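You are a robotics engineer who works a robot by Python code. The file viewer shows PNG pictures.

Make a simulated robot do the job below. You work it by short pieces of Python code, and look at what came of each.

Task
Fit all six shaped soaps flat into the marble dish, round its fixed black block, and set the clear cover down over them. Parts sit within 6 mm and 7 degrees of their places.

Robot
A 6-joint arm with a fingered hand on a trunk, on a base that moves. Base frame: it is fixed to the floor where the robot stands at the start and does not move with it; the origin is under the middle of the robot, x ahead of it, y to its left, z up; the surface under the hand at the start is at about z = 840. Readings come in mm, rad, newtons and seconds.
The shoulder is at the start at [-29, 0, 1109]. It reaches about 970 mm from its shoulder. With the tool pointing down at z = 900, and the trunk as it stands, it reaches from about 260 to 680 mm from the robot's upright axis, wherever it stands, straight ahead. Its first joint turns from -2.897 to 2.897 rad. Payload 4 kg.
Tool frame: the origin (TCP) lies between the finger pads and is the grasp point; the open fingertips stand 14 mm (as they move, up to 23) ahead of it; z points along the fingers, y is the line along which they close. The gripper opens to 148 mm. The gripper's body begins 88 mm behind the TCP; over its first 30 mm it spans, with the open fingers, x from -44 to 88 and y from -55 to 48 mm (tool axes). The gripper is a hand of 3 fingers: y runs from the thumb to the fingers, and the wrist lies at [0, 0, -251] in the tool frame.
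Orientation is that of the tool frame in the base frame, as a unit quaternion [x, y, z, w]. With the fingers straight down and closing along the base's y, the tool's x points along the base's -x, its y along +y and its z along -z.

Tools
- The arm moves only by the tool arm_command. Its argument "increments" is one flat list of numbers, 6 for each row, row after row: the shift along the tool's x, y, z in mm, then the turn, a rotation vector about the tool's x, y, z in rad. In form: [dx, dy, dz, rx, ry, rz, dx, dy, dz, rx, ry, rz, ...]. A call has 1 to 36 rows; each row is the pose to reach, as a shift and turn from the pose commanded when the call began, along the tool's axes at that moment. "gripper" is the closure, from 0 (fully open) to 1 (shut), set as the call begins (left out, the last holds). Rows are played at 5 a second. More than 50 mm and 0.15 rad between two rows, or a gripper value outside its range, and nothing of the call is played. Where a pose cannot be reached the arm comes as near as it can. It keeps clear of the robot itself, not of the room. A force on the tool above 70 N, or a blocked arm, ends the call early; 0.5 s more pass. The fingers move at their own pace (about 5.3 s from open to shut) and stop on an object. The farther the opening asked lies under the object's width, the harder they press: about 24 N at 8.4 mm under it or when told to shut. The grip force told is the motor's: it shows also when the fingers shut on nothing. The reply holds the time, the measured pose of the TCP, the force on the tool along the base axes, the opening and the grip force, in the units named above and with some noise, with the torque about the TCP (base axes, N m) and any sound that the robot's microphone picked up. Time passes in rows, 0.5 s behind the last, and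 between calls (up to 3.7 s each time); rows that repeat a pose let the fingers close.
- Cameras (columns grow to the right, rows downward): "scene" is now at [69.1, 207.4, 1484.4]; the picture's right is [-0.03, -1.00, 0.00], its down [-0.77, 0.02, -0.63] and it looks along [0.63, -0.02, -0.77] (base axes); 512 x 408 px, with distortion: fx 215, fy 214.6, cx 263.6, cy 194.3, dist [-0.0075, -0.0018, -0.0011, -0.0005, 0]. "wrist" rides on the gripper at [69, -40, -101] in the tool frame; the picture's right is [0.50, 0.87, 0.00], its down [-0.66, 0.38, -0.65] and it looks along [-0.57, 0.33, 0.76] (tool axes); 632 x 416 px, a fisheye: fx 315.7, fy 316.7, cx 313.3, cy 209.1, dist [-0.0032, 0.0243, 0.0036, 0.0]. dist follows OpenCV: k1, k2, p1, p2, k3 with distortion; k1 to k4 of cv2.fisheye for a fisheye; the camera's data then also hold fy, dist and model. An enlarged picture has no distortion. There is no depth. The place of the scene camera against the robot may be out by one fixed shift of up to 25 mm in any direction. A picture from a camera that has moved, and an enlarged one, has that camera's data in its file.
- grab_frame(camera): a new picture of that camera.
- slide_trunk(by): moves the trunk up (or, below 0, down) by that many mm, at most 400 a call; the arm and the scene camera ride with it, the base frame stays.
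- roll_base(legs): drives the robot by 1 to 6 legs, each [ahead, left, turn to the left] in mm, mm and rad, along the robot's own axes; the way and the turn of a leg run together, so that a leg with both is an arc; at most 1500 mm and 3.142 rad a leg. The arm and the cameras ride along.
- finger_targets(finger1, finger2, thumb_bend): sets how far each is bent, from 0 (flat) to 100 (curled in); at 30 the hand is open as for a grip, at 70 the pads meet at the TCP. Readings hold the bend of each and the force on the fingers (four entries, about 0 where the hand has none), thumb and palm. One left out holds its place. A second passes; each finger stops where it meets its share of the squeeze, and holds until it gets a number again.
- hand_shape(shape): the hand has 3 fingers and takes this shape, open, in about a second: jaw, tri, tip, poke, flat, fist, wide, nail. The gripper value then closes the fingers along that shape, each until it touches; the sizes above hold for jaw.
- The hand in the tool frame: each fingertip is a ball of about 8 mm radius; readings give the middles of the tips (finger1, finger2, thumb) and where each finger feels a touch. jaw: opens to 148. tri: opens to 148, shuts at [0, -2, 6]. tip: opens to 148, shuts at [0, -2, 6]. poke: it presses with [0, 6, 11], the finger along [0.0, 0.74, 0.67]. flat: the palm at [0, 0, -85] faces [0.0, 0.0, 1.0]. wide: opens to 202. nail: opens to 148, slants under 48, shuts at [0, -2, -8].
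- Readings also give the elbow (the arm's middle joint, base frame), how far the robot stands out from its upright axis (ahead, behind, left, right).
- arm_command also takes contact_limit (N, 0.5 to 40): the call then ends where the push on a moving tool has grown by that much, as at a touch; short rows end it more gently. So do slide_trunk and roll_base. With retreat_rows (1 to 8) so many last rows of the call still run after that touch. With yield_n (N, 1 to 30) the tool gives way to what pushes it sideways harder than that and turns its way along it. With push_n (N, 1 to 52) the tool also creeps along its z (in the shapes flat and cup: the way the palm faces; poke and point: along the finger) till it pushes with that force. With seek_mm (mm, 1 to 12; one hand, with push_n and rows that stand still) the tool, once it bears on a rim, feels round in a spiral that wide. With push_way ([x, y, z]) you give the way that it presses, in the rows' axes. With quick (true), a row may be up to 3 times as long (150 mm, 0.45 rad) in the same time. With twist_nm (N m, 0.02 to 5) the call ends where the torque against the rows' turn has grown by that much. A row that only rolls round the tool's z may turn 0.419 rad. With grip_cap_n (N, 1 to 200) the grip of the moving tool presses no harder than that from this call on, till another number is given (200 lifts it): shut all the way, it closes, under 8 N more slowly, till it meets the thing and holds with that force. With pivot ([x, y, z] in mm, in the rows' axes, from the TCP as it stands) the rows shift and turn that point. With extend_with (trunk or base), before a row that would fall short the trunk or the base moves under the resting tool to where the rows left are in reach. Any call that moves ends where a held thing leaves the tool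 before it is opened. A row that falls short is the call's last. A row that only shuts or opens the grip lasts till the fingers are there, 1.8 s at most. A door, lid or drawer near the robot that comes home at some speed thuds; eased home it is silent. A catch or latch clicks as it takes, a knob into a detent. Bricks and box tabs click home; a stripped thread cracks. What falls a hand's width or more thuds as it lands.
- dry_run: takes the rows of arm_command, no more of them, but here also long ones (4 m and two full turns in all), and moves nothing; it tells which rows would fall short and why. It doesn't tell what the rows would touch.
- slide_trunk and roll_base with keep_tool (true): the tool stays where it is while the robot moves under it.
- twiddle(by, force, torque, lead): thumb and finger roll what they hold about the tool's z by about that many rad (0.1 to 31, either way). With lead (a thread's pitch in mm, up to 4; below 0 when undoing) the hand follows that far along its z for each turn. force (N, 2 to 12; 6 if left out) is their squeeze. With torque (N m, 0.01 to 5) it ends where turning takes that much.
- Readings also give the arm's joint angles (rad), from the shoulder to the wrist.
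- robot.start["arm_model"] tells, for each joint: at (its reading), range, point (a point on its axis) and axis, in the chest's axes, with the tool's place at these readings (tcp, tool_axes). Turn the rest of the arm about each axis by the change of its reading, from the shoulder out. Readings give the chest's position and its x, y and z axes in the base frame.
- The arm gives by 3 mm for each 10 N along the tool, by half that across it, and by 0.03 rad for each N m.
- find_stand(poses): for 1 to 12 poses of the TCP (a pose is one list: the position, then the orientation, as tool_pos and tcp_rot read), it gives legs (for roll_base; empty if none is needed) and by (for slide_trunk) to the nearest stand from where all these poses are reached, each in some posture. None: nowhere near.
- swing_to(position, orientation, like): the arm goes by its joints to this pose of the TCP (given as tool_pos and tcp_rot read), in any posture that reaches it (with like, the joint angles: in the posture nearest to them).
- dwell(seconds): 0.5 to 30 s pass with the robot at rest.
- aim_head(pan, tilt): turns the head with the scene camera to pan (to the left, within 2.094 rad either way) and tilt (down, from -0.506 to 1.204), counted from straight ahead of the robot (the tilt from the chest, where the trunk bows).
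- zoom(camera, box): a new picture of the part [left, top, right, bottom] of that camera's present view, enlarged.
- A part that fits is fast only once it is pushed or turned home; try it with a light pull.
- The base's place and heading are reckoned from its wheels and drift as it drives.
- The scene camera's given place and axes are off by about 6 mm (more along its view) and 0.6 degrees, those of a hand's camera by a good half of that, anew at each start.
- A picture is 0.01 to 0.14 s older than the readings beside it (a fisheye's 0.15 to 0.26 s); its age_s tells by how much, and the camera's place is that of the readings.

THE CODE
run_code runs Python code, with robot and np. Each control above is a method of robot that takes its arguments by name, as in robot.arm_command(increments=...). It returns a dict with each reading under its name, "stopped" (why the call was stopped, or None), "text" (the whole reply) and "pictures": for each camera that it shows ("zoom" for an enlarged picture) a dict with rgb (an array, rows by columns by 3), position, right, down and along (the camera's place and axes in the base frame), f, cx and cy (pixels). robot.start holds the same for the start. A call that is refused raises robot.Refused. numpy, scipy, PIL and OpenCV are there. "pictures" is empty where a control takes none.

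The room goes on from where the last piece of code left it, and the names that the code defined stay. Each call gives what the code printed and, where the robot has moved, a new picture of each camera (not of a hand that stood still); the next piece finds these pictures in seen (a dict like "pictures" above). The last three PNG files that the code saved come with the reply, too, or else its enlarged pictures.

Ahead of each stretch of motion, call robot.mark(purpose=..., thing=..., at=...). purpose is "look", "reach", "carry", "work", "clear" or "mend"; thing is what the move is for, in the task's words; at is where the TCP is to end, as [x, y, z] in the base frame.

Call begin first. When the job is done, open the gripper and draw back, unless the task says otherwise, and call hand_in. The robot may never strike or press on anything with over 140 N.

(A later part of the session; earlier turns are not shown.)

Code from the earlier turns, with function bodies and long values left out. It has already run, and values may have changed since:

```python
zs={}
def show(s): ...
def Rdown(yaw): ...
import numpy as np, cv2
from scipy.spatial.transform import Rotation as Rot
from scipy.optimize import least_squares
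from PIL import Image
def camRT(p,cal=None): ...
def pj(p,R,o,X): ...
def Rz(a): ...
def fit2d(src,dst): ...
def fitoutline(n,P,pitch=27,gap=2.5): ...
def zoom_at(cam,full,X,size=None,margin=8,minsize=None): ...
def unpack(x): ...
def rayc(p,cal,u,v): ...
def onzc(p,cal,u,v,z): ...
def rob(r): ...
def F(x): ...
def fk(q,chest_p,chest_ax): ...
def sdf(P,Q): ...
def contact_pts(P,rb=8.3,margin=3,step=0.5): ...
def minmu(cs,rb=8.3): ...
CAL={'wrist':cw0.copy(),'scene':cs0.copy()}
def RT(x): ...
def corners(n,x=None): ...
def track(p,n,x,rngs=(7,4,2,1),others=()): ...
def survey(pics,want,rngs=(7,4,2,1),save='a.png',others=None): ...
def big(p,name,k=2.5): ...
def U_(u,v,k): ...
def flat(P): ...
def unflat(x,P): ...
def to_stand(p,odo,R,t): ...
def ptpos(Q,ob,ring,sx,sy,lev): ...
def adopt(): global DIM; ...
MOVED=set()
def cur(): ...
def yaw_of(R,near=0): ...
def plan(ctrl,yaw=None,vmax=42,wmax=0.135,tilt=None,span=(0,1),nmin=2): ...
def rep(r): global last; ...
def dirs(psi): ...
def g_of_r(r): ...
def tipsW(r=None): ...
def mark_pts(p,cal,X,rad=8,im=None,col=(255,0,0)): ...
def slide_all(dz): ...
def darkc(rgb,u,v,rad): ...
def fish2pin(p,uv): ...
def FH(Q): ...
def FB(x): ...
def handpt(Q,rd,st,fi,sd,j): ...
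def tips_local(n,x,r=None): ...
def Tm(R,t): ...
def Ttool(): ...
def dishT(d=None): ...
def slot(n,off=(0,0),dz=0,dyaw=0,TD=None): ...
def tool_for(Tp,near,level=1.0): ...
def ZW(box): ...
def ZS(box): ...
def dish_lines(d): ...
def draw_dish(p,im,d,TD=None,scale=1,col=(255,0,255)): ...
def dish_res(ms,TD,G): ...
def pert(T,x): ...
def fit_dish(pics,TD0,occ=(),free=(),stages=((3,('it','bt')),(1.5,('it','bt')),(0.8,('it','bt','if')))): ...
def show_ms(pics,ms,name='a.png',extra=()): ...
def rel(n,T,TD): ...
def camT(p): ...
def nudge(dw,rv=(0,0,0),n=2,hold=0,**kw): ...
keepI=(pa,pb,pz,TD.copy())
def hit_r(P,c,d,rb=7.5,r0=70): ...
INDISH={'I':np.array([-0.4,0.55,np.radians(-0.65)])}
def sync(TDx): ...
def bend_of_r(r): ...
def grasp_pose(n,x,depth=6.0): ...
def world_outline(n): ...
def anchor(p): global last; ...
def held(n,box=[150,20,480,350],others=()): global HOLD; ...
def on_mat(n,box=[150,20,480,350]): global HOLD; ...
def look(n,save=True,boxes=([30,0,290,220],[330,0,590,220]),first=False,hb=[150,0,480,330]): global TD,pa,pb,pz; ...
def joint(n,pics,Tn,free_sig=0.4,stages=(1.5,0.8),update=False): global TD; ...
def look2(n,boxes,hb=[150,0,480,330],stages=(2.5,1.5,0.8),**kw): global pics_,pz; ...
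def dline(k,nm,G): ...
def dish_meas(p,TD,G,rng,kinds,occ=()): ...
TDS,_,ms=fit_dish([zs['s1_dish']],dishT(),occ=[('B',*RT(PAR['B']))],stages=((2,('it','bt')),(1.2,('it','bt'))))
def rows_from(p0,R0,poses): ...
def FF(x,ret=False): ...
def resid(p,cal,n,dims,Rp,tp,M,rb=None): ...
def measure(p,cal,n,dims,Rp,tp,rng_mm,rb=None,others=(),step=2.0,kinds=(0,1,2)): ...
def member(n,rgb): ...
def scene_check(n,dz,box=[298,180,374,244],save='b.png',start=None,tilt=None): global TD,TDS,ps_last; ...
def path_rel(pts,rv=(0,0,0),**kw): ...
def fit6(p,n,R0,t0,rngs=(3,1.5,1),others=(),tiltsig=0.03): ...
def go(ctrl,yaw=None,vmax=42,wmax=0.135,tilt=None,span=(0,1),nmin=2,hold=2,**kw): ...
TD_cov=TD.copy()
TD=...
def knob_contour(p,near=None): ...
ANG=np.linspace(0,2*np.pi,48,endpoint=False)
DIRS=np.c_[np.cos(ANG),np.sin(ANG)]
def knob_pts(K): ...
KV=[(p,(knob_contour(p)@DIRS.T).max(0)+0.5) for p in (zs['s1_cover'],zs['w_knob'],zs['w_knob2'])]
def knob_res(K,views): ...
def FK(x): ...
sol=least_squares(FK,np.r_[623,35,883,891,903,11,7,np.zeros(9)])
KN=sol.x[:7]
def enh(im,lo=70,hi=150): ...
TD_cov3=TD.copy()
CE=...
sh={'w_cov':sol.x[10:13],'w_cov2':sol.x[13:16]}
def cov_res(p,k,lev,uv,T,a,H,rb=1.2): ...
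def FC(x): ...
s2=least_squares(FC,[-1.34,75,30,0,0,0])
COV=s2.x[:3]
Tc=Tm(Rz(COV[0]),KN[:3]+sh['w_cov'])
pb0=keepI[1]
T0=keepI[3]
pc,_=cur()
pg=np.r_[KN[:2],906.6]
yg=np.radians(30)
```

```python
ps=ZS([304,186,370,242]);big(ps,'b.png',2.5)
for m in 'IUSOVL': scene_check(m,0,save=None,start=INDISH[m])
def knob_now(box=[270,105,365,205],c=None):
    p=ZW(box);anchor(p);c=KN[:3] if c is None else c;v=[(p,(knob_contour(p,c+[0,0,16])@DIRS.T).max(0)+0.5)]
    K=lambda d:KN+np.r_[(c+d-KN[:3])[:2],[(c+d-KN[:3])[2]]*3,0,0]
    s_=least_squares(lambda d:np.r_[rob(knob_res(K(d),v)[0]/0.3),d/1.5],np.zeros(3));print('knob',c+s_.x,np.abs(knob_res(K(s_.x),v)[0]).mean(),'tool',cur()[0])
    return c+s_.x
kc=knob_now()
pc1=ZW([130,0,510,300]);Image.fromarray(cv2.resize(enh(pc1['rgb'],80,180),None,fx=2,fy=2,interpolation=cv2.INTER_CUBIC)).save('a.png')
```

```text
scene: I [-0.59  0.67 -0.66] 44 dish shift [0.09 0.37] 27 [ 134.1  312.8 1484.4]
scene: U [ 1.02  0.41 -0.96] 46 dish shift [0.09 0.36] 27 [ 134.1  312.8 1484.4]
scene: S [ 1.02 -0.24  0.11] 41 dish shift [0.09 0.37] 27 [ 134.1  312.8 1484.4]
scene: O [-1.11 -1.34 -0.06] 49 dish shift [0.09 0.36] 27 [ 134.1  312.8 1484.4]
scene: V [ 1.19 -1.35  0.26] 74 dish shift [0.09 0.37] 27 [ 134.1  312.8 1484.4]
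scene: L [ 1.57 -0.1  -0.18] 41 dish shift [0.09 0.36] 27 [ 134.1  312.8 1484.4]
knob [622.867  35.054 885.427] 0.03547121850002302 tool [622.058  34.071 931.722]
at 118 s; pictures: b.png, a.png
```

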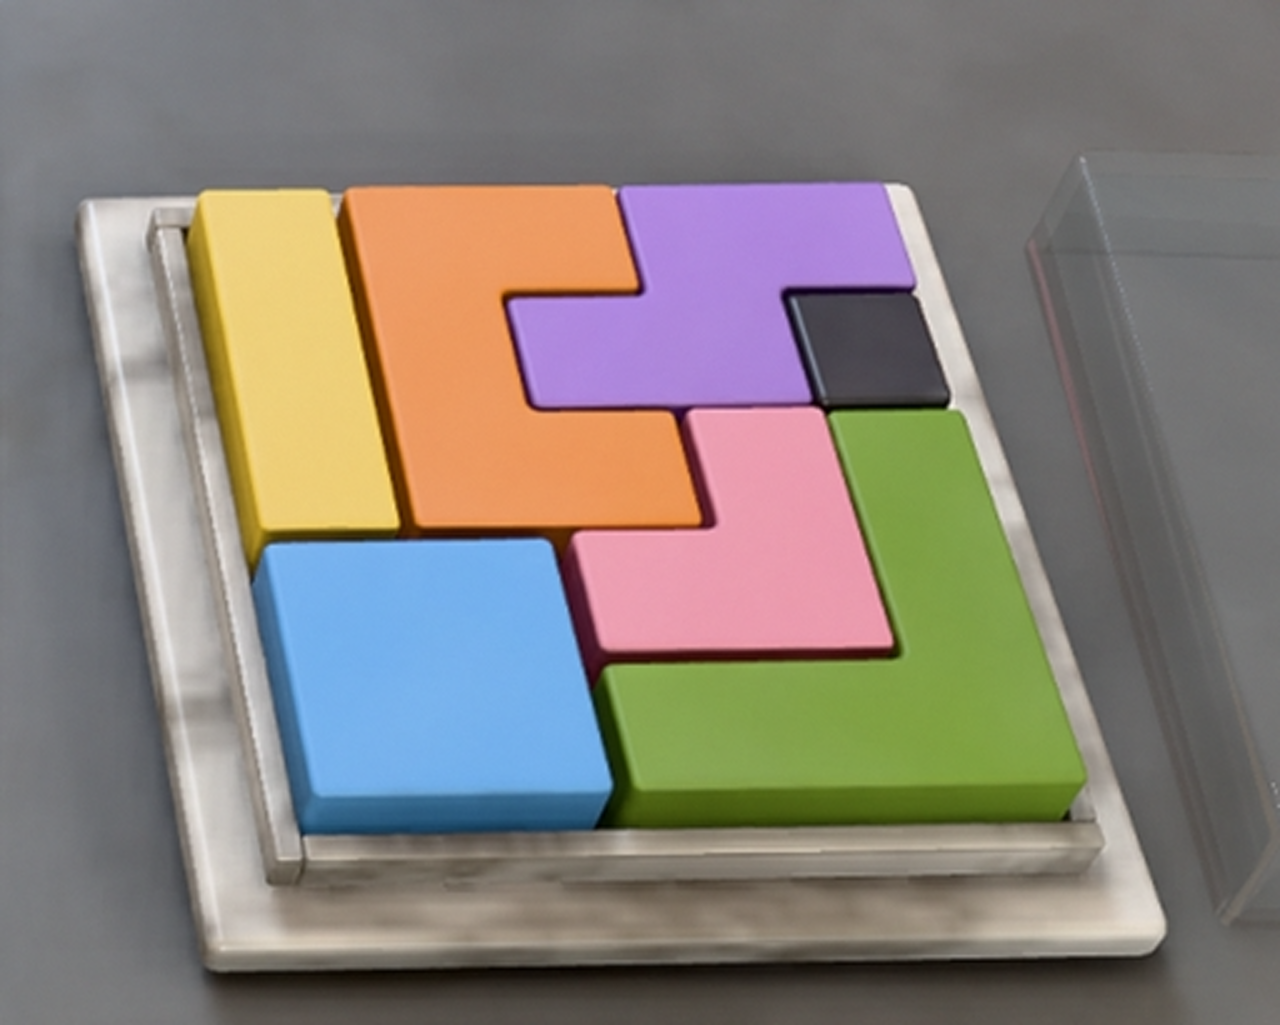

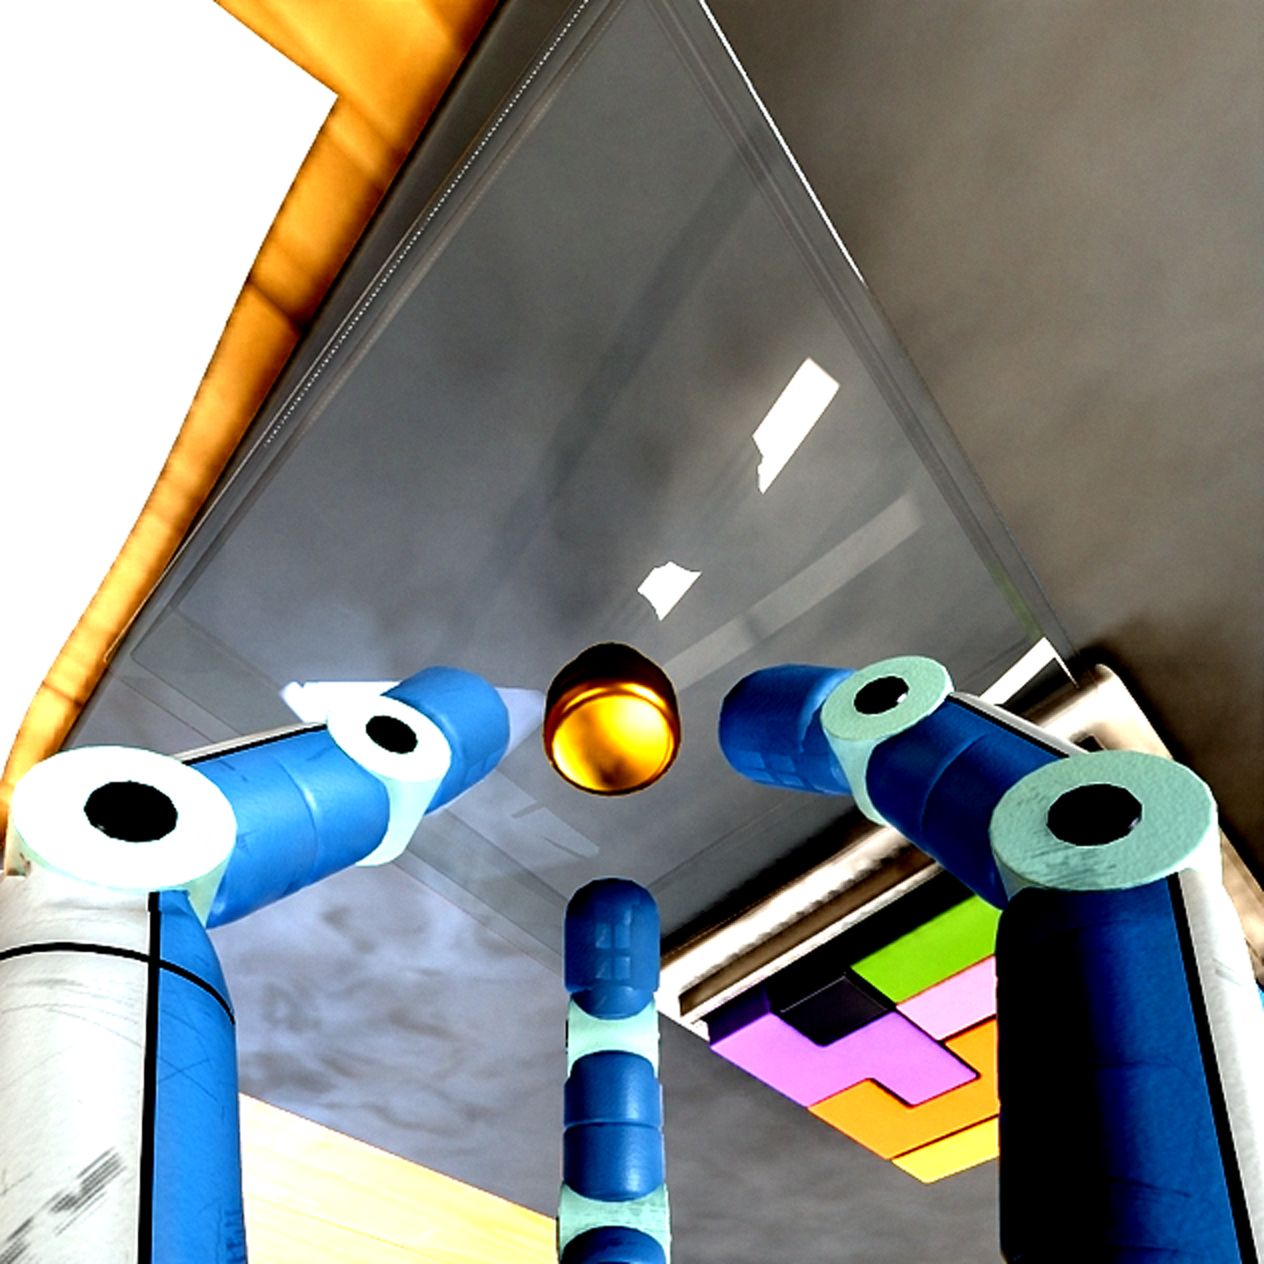

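```python
pg=np.r_[kc[:2],kc[2]+15.8+6.1];yg=yaw_of(cur()[1],0.5)
r=go([pg+[0,0,12],pg],yg,vmax=8,contact_limit=5,hold=0)
if r['stopped'] is None:
    r=robot.arm_command(increments=[0]*6,gripper=g_of_r(14),grip_cap_n=12);rep(r)
    kc=knob_now(box=[270,130,365,230],c=kc);print(tipsW()-kc)
    pc1=ZW([70,0,570,330]);Image.fromarray(cv2.resize(enh(pc1['rgb'],80,180),None,fx=2,fy=2,interpolation=cv2.INTER_CUBIC)).save('a.png')
    sc2=ZS([352,180,432,244]);big(sc2,'b.png')
```

```text
t 120.0 stop None pos [624.1  35.5 903.9] yaw 30.02 tilt [-0.19 -0.17  0.  ] F [0.3, -0.6, 0.2] w 39.1 grip 0.1
  bend [59.0, 60.0, 60.0] ff [0.1, 0.0, 0.0, 0.0, 0.0, 0.1] tips [[23.6, 13.7, 6.0], [-23.5, 14.2, 5.8], [0.0, -28.4, 5.5]] q [0.396, 0.527, 0.0, 1.721, 0.075, 0.756, -2.25] chest [72.1, 76.8, 1112.8]
   {"joints allow a turn about the tool's z of": [5.236, -0.698]}
  rows 5 aim [622.867  35.054 907.327] 30.48
t 121.0 stop None pos [624.2  35.5 903.4] yaw 30.02 tilt [-0.19 -0.17  0.  ] F [-0.7, 0.2, -0.5] w 23.4 grip 8.9
  bend [64.0, 65.0, 64.0] ff [6.3, 5.4, 0.0, 0.0, 6.3, 0.1] tips [[15.7, 10.2, 6.1], [-14.7, 9.0, 5.3], [0.0, -18.8, 4.3]] q [0.396, 0.527, 0.0, 1.721, 0.075, 0.756, -2.25] chest [72.3, 76.9, 1112.8]
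   {'mean force': [0.12, 0.13, 0.42], 'touch': [[11.9, 8.0, 5.7], [-10.0, 6.4, 4.8], [1.0, -11.7, 5.7]], "joints allow a turn about the tool's z of": [5.236, -0.698]}
knob [624.736  36.413 885.622] 0.16367562381678155 tool [625.138  35.555 905.166]
[[-18.273   0.068  13.369]
 [  8.641  14.254  14.169]
 [  9.83  -17.163  15.393]]
at 121 s; pictures: scene, wrist, a.png, b.png
```

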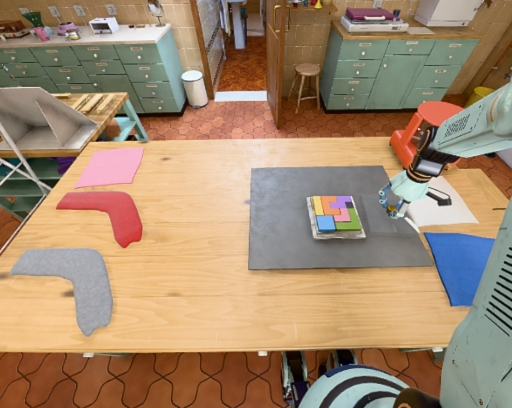

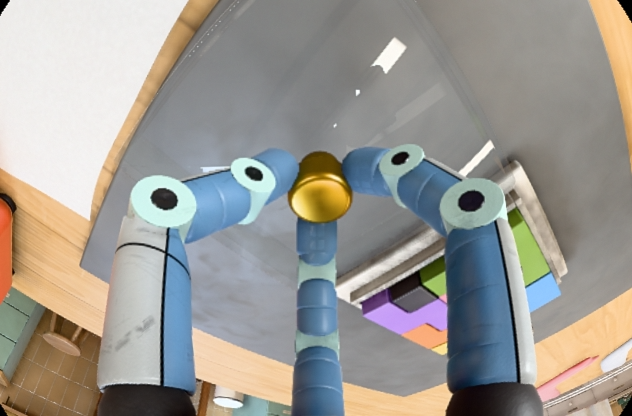

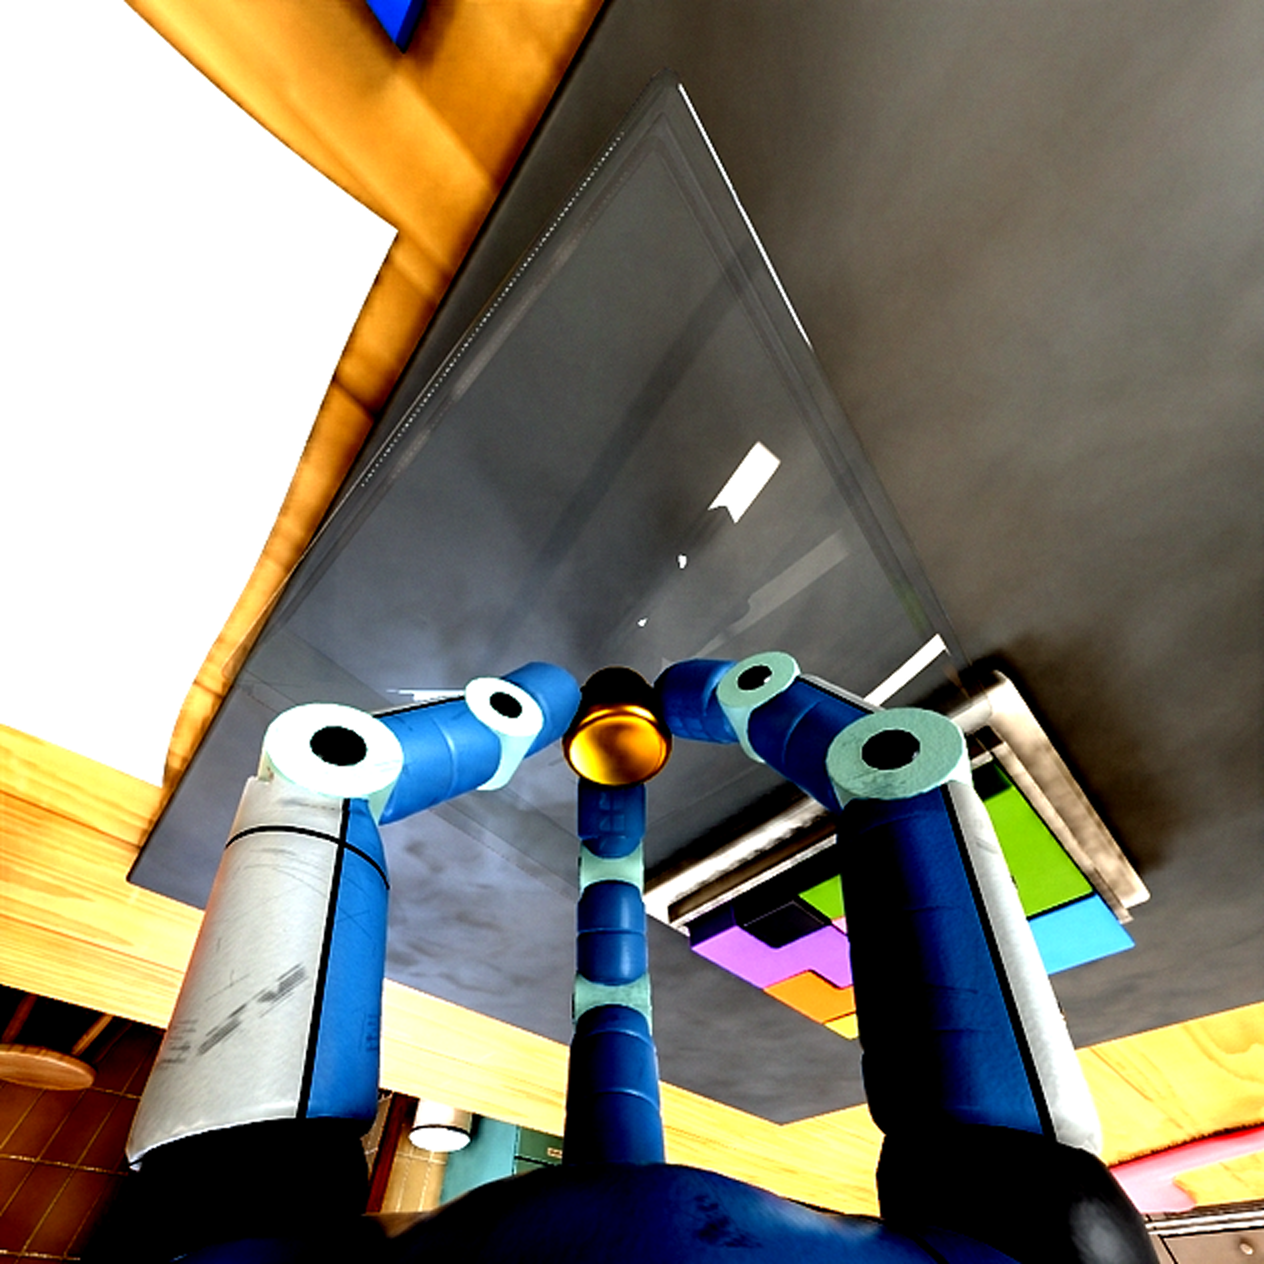

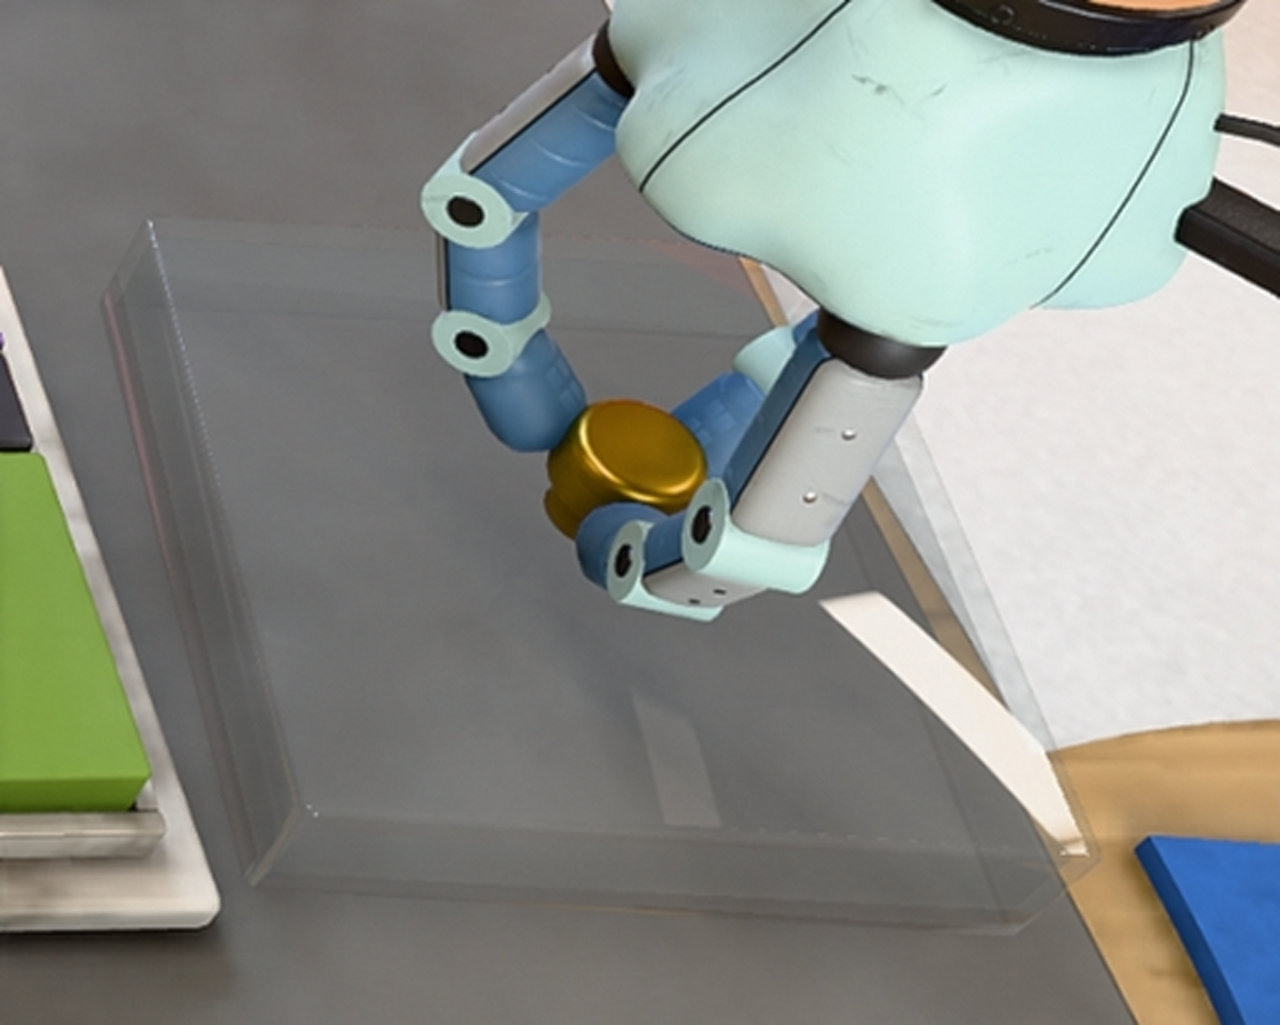

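```python
A0=np.array([onzc(zs['s1_cover'],CAL['scene'],*U_(*q,2.5),884.5)[:2] for q in [(146,229),(333,828),(1114,850)]])
A1=np.array([onzc(sc2,CAL['scene'],*U_(*q,2.5),884.5)[:2] for q in [(149,218),(315,814),(1103,857)]])
d_,e=fit2d(A0-KN[:2],A1-KN[:2]);print(d_[:2],np.degrees(d_[2]),e)
TC=Tm(Rz(COV[0]+d_[2]),kc)
def cov_strips(pics,T,name='a.png',w=7):
    rowsI=[]
    for k in range(4):
        R=Rz(k*np.pi/2);ts=np.arange(-80,80,0.1);of=np.arange(-w,w,0.1)
        X=np.stack(np.broadcast_arrays(COV[1]+of[:,None],ts[None,:],-0.4),-1)@R.T@T[:3,:3].T+T[:3,3]
        im=np.zeros(X.shape,np.float32)
        for p in pics:
            uv,dp=pj(p,*camRT(p,CAL[p['cam']]),X.reshape(-1,3));uv[dp<5]=-1;uv=uv.reshape(*X.shape[:2],2).astype(np.float32)
            a=cv2.remap(p['rgb'].astype(np.float32),uv[...,0],uv[...,1],cv2.INTER_CUBIC);ok=(uv.min(-1)>1)&(uv[...,0]<p['rgb'].shape[1]-2)&(uv[...,1]<p['rgb'].shape[0]-2);im[ok]=a[ok]
        im=cv2.blur(im,(15,1));im=np.clip(128+0.5*(im-128)+4*(im-cv2.GaussianBlur(im,(0,0),1,sigmaY=15)),0,255).astype(np.uint8)
        im[len(of)//2,::40]=[255,0,0];im[len(of)//2,1::40]=[255,0,0];im[len(of)//2,2::40]=[255,0,0];im[-3:]=255
        rowsI.append(im)
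    Image.fromarray(np.vstack(rowsI)).save(name)
def cov_pics(): return [ZW([70,0,570,330]),ZW([80,0,320,200]),ZW([330,0,560,200]),ZW([170,170,470,330])]
cp=cov_pics();cov_strips(cp,TC)
```

```text
[0.894 0.796] -1.6954388766964517 0.2977815290699945
at 121 s; pictures: a.png
```

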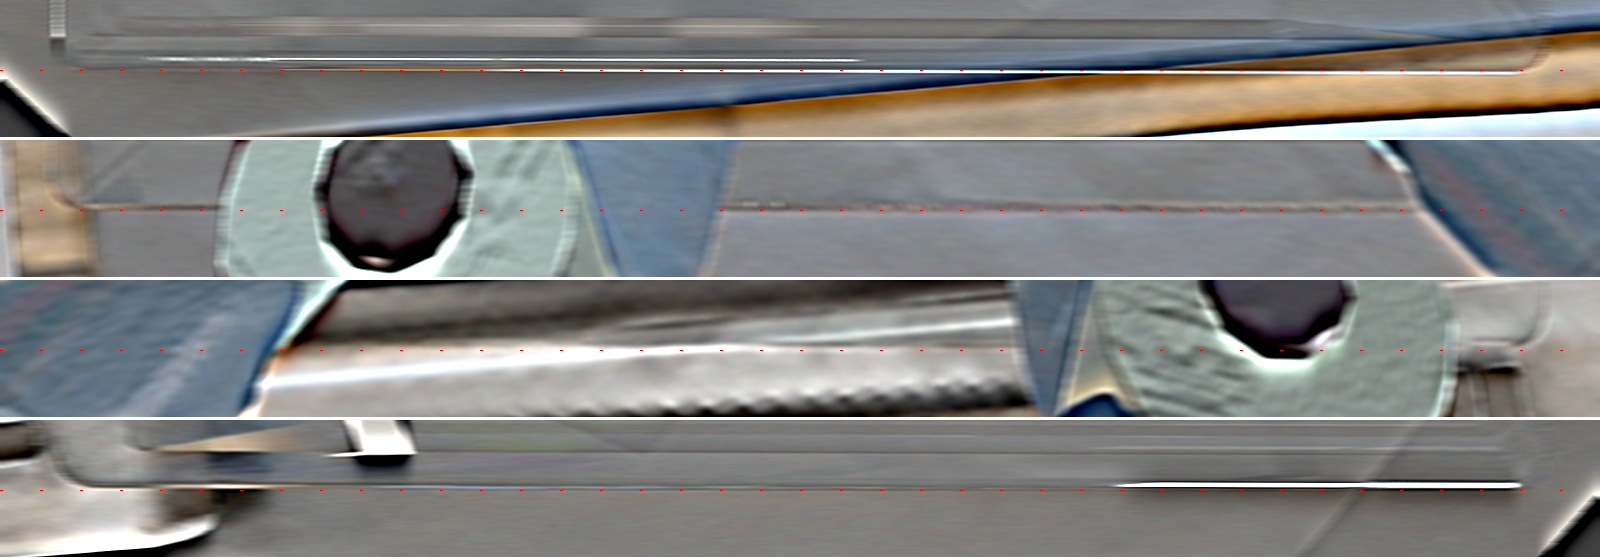

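```python
TC=TC@Tm(Rz(np.radians(-0.12)),[0.1,0.1,0]);HC=np.linalg.inv(Ttool())@TC
def tool_for_cover(TDx,dz,level=1):
    T=TDx@Tm(np.eye(3),[0,0,COV[2]+dz])@np.linalg.inv(HC);R=Rot.from_matrix(T[:3,:3]);y=yaw_of(R,0.5);return T[:3,3],y,(R*Rdown(y).inv()).as_rotvec()*level
TDW=Tm(Rz(np.radians(-73.4)),[578.3,203.2,866.0])
pt,yt,tl=tool_for_cover(TDW,28);print(pt,np.degrees(yt),np.degrees(tl));pc,_=cur()
robot.mark(purpose='carry',thing='clear cover',at=(pt-[0,0,28]).tolist())
r=go([pc+[0,0,70],[*pt[:2],970],pt],yt,vmax=22,tilt=tl,span=(0.15,0.9))
```

```text
[578.651 202.446 944.477] 35.055469742783714 [-0.38  -0.246 -0.   ]
t 124.3 stop None pos [577.3 201.4 945.3] yaw 35.06 tilt [-0.33 -0.1  -0.  ] F [-0.7, -0.2, -2.2] w 23.9 grip 11.8
  bend [64.0, 66.0, 64.0] ff [10.4, 8.1, 0.1, 0.0, 10.8, 0.1] tips [[17.2, 9.4, 3.6], [-15.0, 8.4, 3.8], [0.0, -18.8, 4.3]] q [0.056, 0.377, 0.0, 1.836, 0.003, 0.782, -1.948] chest [72.2, 76.9, 1112.8]
   {'mean force': [0.27, 0.22, -1.83], 'touch': [[12.0, 6.3, 4.4], [-9.9, 6.2, 4.9], [1.0, -12.3, 5.8]], "joints allow a turn about the tool's z of": [4.887, -1.047]}
  rows 16 aim [578.651 202.446 944.477] 35.06
at 124 s; pictures: scene, wrist
```

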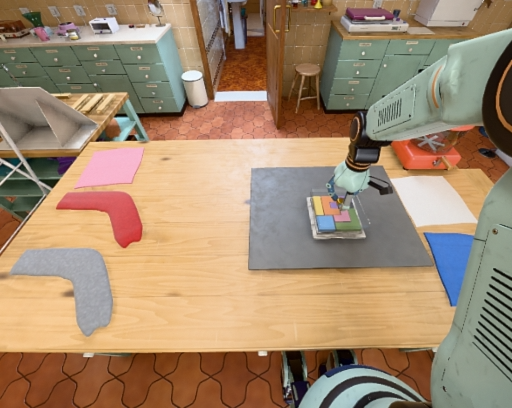

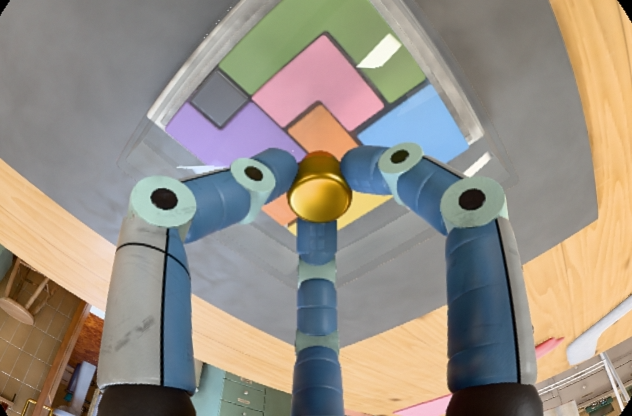

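```python
def look_cover():
    global TD,cp,TC
    cp=cov_pics();anchor(cp[0]);TC=Ttool()@HC
    k=knob_now(box=[270,130,365,230],c=TC[:3,3].copy());print('knob shift in cover frame',(k-TC[:3,3])@TC[:3,:3])
    joint(None,[ZW([150,0,490,200]),cp[3]],None,stages=(3,2,1.2,0.8),free_sig=0.2)
    E=np.linalg.inv(TD)@TC;print('cover vs dish',(E@[0,0,-COV[2],1])[:3],np.degrees(Rot.from_matrix(E[:3,:3]).as_rotvec()),'dish',TD[:3,3])
    cov_strips(cp,TC,'c.png');return E
TD=TDW.copy();E=look_cover()
sc3=ZS([298,176,382,244]);big(sc3,'b.png',3)
```

```text
knob [566.497 175.853 958.672] 1.11130121793439 tool [577.729 200.577 945.354]
knob shift in cover frame [ 21.282 -17.737  32.858]
joint d [-0.61 -0.88  1.15] [-0.19  0.06  0.03] dish n 48 0.23 [('I', 19, 0.04), ('S', 24, 0.16), ('U', 18, 0.08), ('O', 25, 0.05), ('V', 84, 0.2), ('L', 31, 0.03), ('I', 19, 0.02), ('S', 22, 0.13), ('U', 19, 0.05), ('O', 23, 0.02), ('V', 3, 0.09), ('L', 29, 0.03)]
  placed {'I': [-0.59, 0.61, -0.59], 'S': [0.98, 0.26, 0.15], 'U': [0.68, 0.42, -0.81], 'O': [-1.08, -0.68, -0.12], 'V': [0.81, -0.7, 0.1], 'L': [1.65, 0.5, -0.52]}
cover vs dish [ 0.846 -0.754 27.722] [-0.025  0.267 -0.025] dish [577.694 202.323 867.154]
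at 124 s; pictures: a.png, c.png, b.png
```

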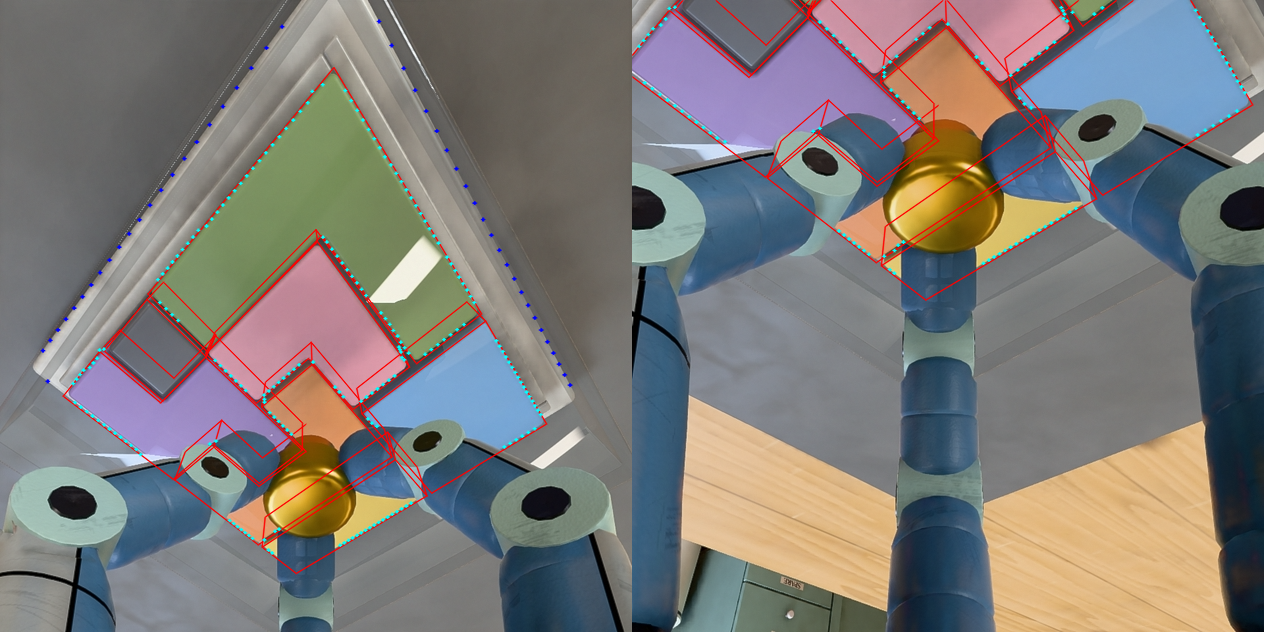

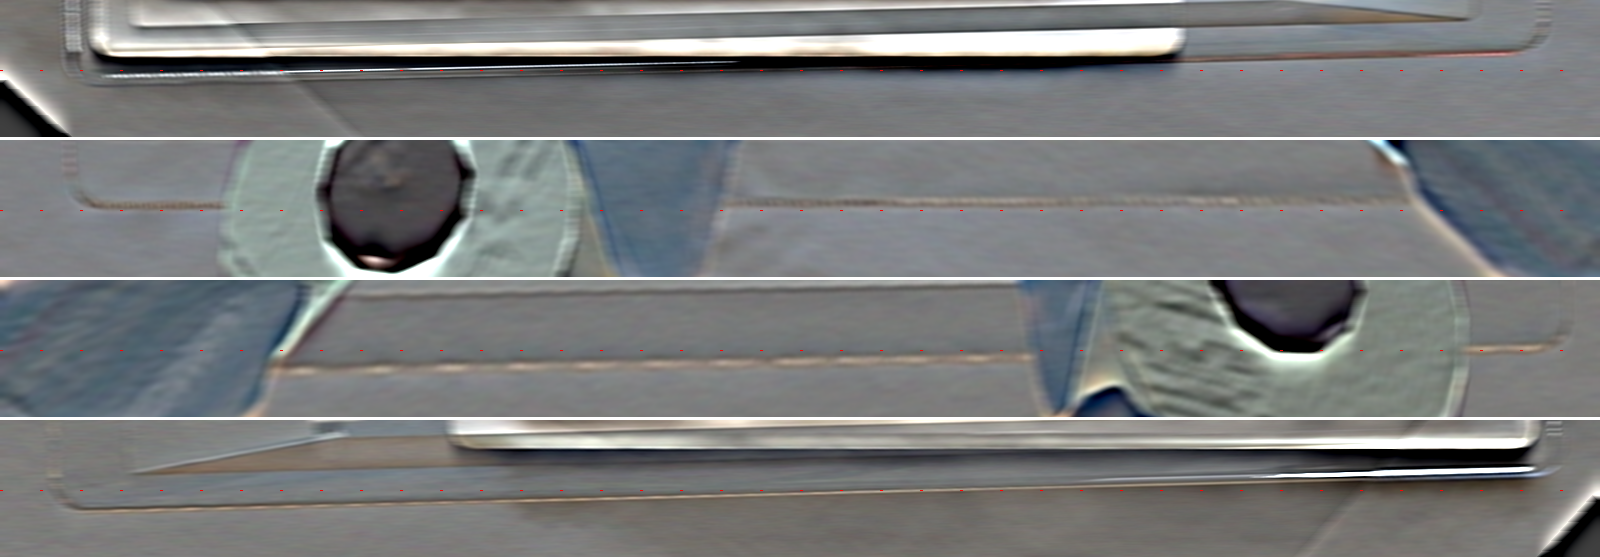

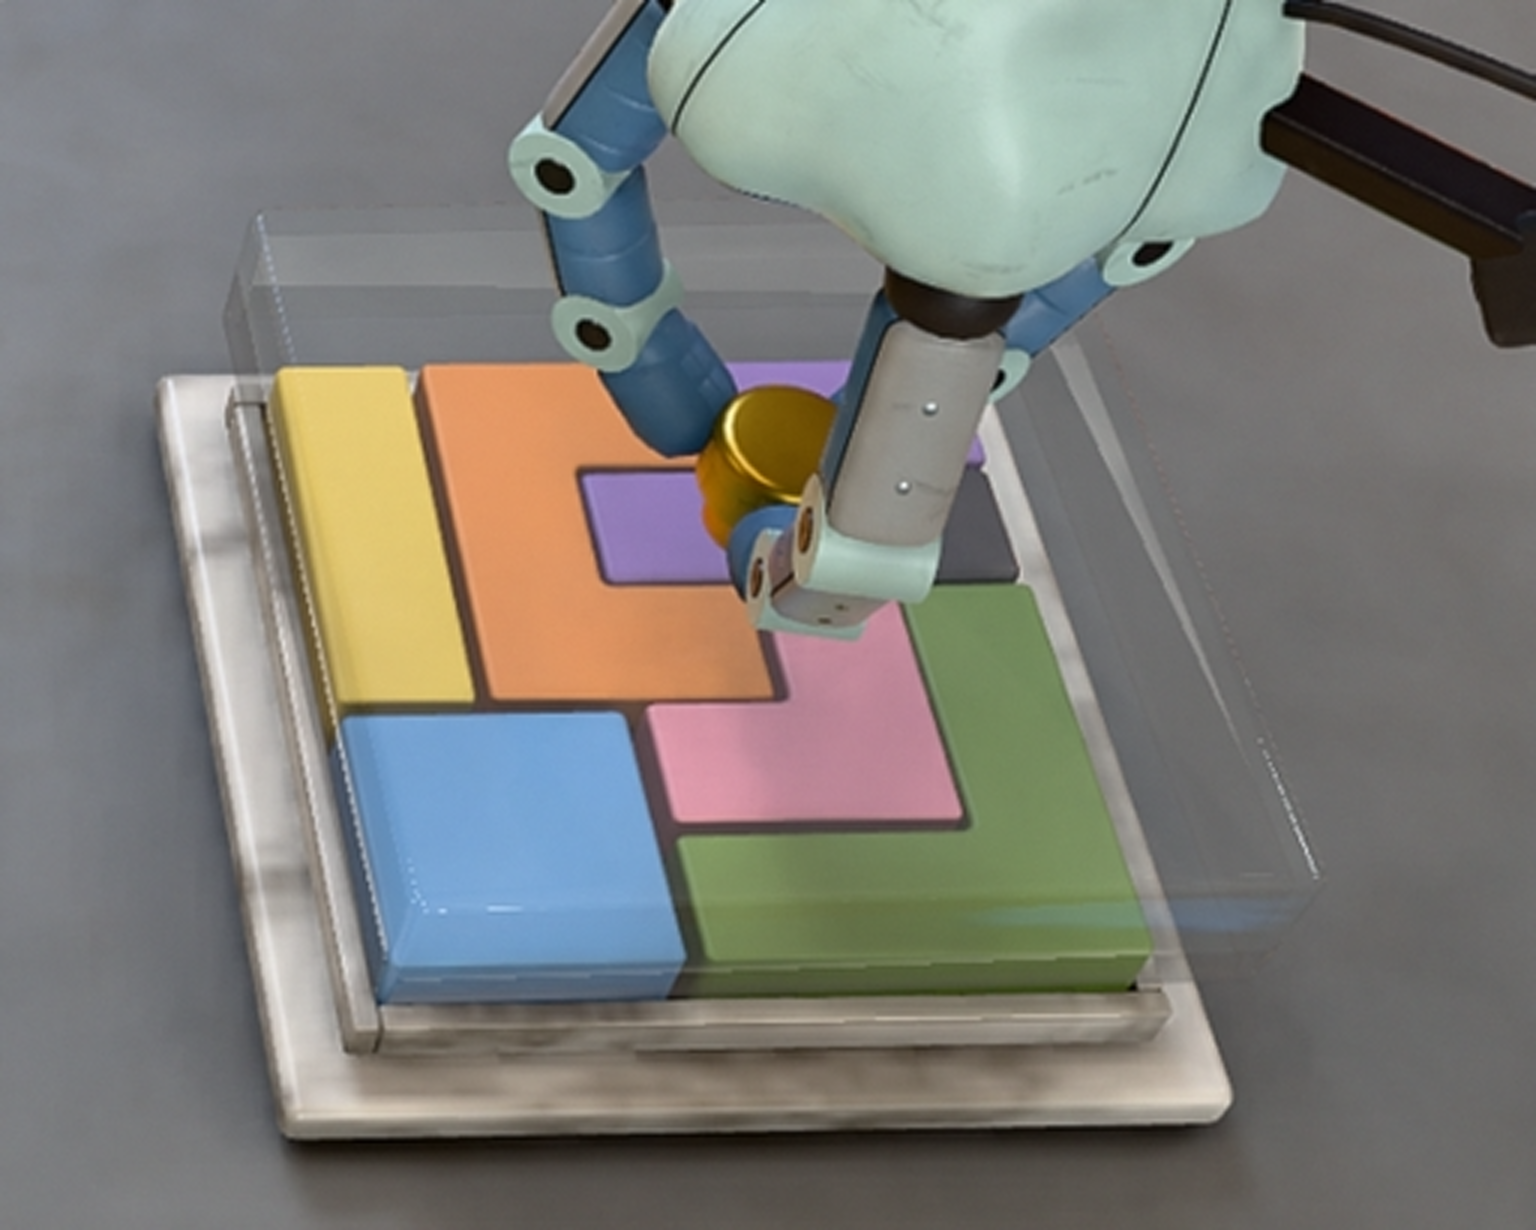

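```python
def cov_refit(picks):
    global TC,HC
    p=cp[0];obs=[]
    for k,l in picks.items():
        for xx,yy in l:
            X=TC[:3,:3]@Rz(k*np.pi/2)@[COV[1]+(yy-70-140*k)/10,-80+xx/10,-0.4]+TC[:3,3];obs.append((k,pj(p,*camRT(p,CAL['wrist']),X)[0][0]))
    s_=least_squares(lambda x:np.r_[[cov_res(p,k,'top',uv,pert(TC,x),COV[1],COV[2])/0.15 for k,uv in obs],x[:3]/1.0,x[3:]/0.03],np.zeros(6))
    print(s_.x[:3],np.degrees(s_.x[3:]),(s_.fun[:len(obs)]*.15).round(2));TC=pert(TC,s_.x);HC=np.linalg.inv(Ttool())@TC
    E=np.linalg.inv(TD)@TC;print('cover vs dish',(E@[0,0,-COV[2],1])[:3],np.degrees(Rot.from_matrix(E[:3,:3]).as_rotvec()));return E
E=cov_refit({0:[(150,85),(1300,58),(1500,53)],1:[(150,208),(800,205),(1350,202)],2:[(300,373),(1000,359),(1500,351)],3:[(150,509),(800,493),(1500,476)]})
def draw_cov(p,T,name,k=3):
    im=cv2.resize(p['rgb'],None,fx=k,fy=k,interpolation=cv2.INTER_CUBIC)
    for s_ in range(4):
        for z,col in ((0,(255,0,0)),(-COV[2],(0,255,255))):
            X=np.array([[COV[1],t,z] for t in np.linspace(-COV[1],COV[1],12)])@Rz(s_*np.pi/2).T@T[:3,:3].T+T[:3,3]
            for a in pj(p,*camRT(p,CAL[p['cam']]),X)[0]: cv2.circle(im,tuple(np.round(((a+.5)*k-.5)*16).astype(int).tolist()),28,col,-1,cv2.LINE_AA,4)
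    Image.fromarray(im).save(name)
draw_cov(sc3,TDS@E,'a.png')
```

```text
[-0.218 -0.251  0.378] [0.824 0.492 1.273] [ 0.07 -0.   -0.05 -0.02  0.01 -0.    0.06 -0.04  0.01 -0.06 -0.01  0.07]
cover vs dish [ 0.526 -1.17  28.106] [-0.26   1.195  1.25 ]
at 124 s; pictures: a.png
```

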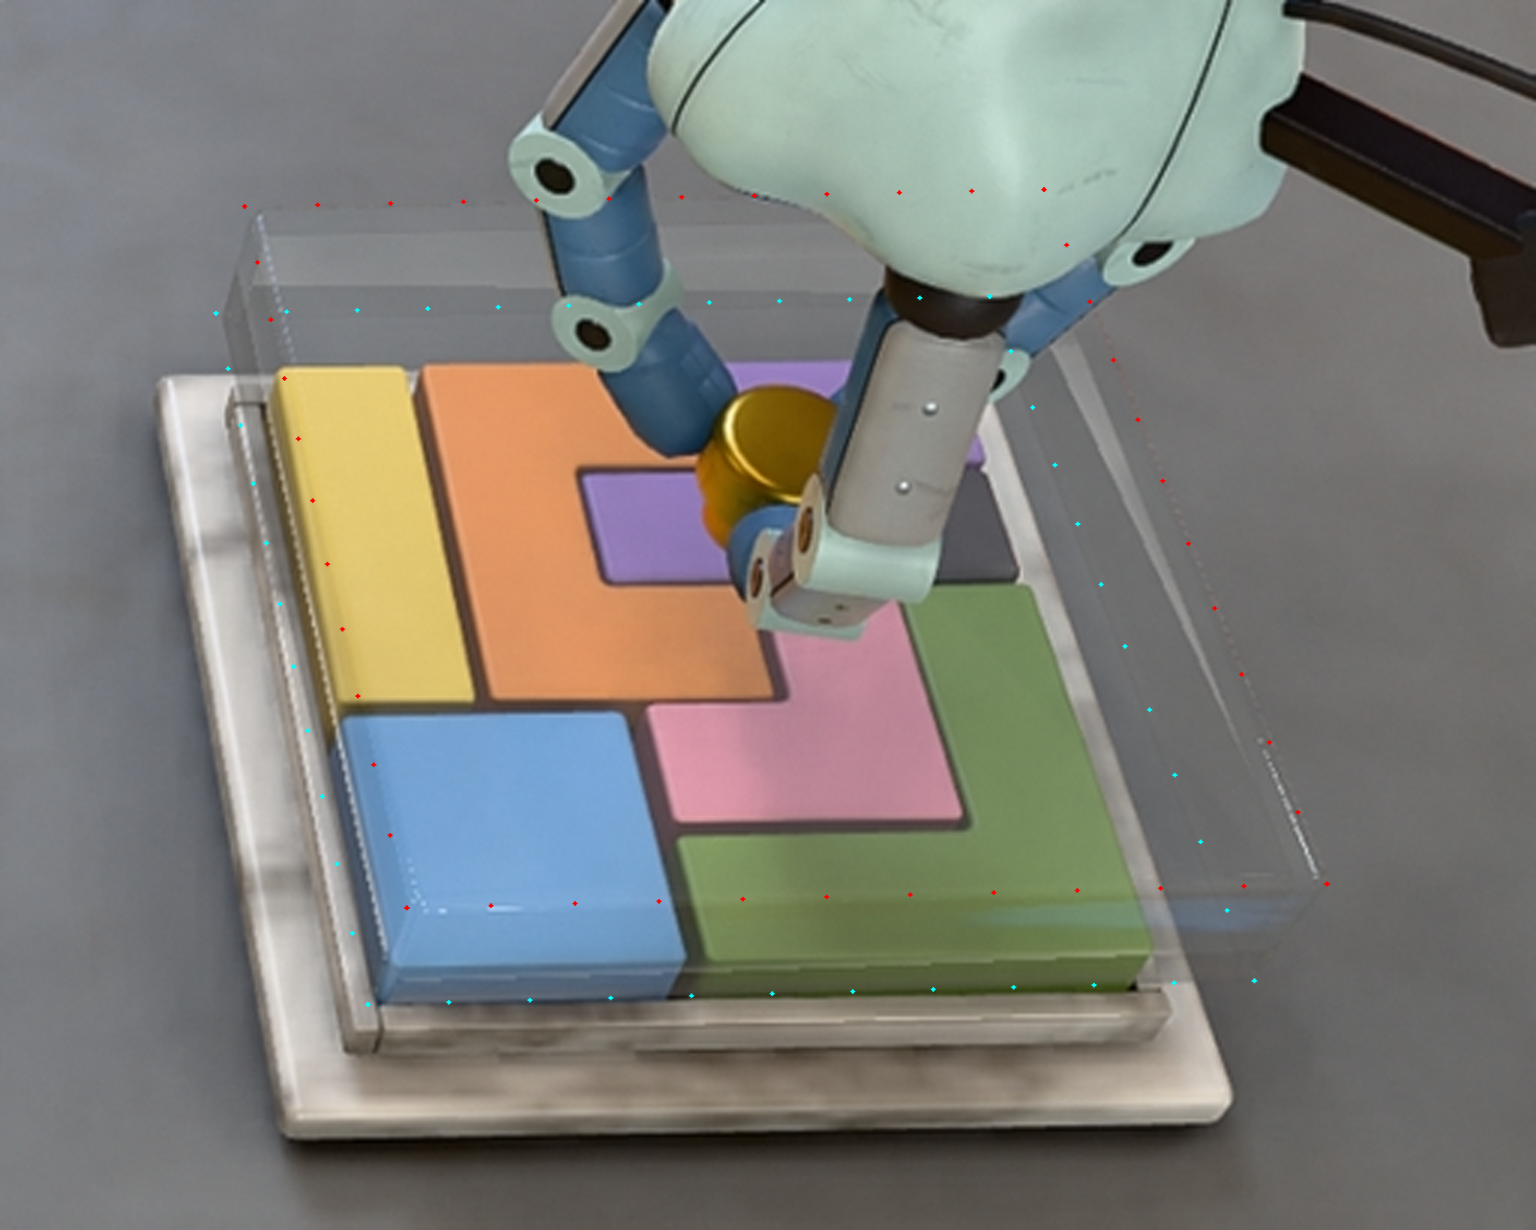

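```python
pt,yt,tl=tool_for_cover(Tm(Rz(np.arctan2(TD[1,0],TD[0,0])),TD[:3,3]),12);print(pt,np.degrees(yt),np.degrees(tl),cur()[0])
r=go([pt+[0,0,10],pt],yt,vmax=4,tilt=tl,span=(0,0.6),contact_limit=3)
def look_cover():
    global TD,cp,TC
    cp=cov_pics();anchor(cp[0]);TC=Ttool()@HC
    joint(None,[ZW([150,0,490,200]),cp[3]],None,stages=(3,2,1.2,0.8),free_sig=0.2)
    E=np.linalg.inv(TD)@TC;print('cover vs dish',(E@[0,0,-COV[2],1])[:3],np.degrees(Rot.from_matrix(E[:3,:3]).as_rotvec()),'dish',TD[:3,3])
    cov_strips(cp,TC,'c.png');draw_cov(ZS([298,176,382,244]),TDS@E,'b.png');return E
E=look_cover()
```

```text
[578.091 202.084 929.262] 33.80849844773335 [-1.211 -0.722 -0.   ] [577.729 200.577 945.354]
t 126.1 stop None pos [577.7 202.  930.5] yaw 34.08 tilt [-1.18 -0.84 -0.  ] F [0.5, -0.5, -0.9] w 23.8 grip 12.4
  bend [64.0, 66.0, 64.0] ff [10.3, 7.8, 0.1, 0.0, 10.6, 0.0] tips [[17.2, 9.4, 3.6], [-15.0, 8.4, 3.8], [0.0, -18.8, 4.3]] q [0.044, 0.398, 0.0, 1.854, -0.024, 0.737, -1.897] chest [72.3, 76.9, 1112.8]
   {'mean force': [0.06, 0.0, -1.88], 'touch': [[11.9, 6.5, 5.1], [-10.0, 6.1, 4.8], [0.7, -12.5, 5.3]], "joints allow a turn about the tool's z of": [4.887, -1.047]}
  rows 8 aim [578.091 202.084 929.262] 33.81
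joint d [0.31 0.74 0.39] [-0.14  0.26 -0.04] dish n 46 0.13 [('I', 21, 0.04), ('S', 17, 0.11), ('U', 17, 0.05), ('O', 17, 0.04), ('V', 78, 0.25), ('L', 33, 0.03), ('I', 21, 0.02), ('S', 10, 0.07), ('U', 16, 0.04), ('O', 13, 0.01), ('V', 5, 0.27), ('L', 26, 0.02)]
  placed {'I': [-0.61, 0.66, -0.46], 'S': [0.6, -0.25, -0.2], 'U': [0.57, 0.54, -1.08], 'O': [-1.14, -0.65, -0.09], 'V': [0.82, -0.75, 0.19], 'L': [1.7, 0.54, -0.39]}
cover vs dish [-0.24  -0.666 13.791] [0.42  0.134 0.293] dish [578.003 203.066 867.542]
at 126 s; pictures: scene, wrist, a.png, c.png, b.png
```

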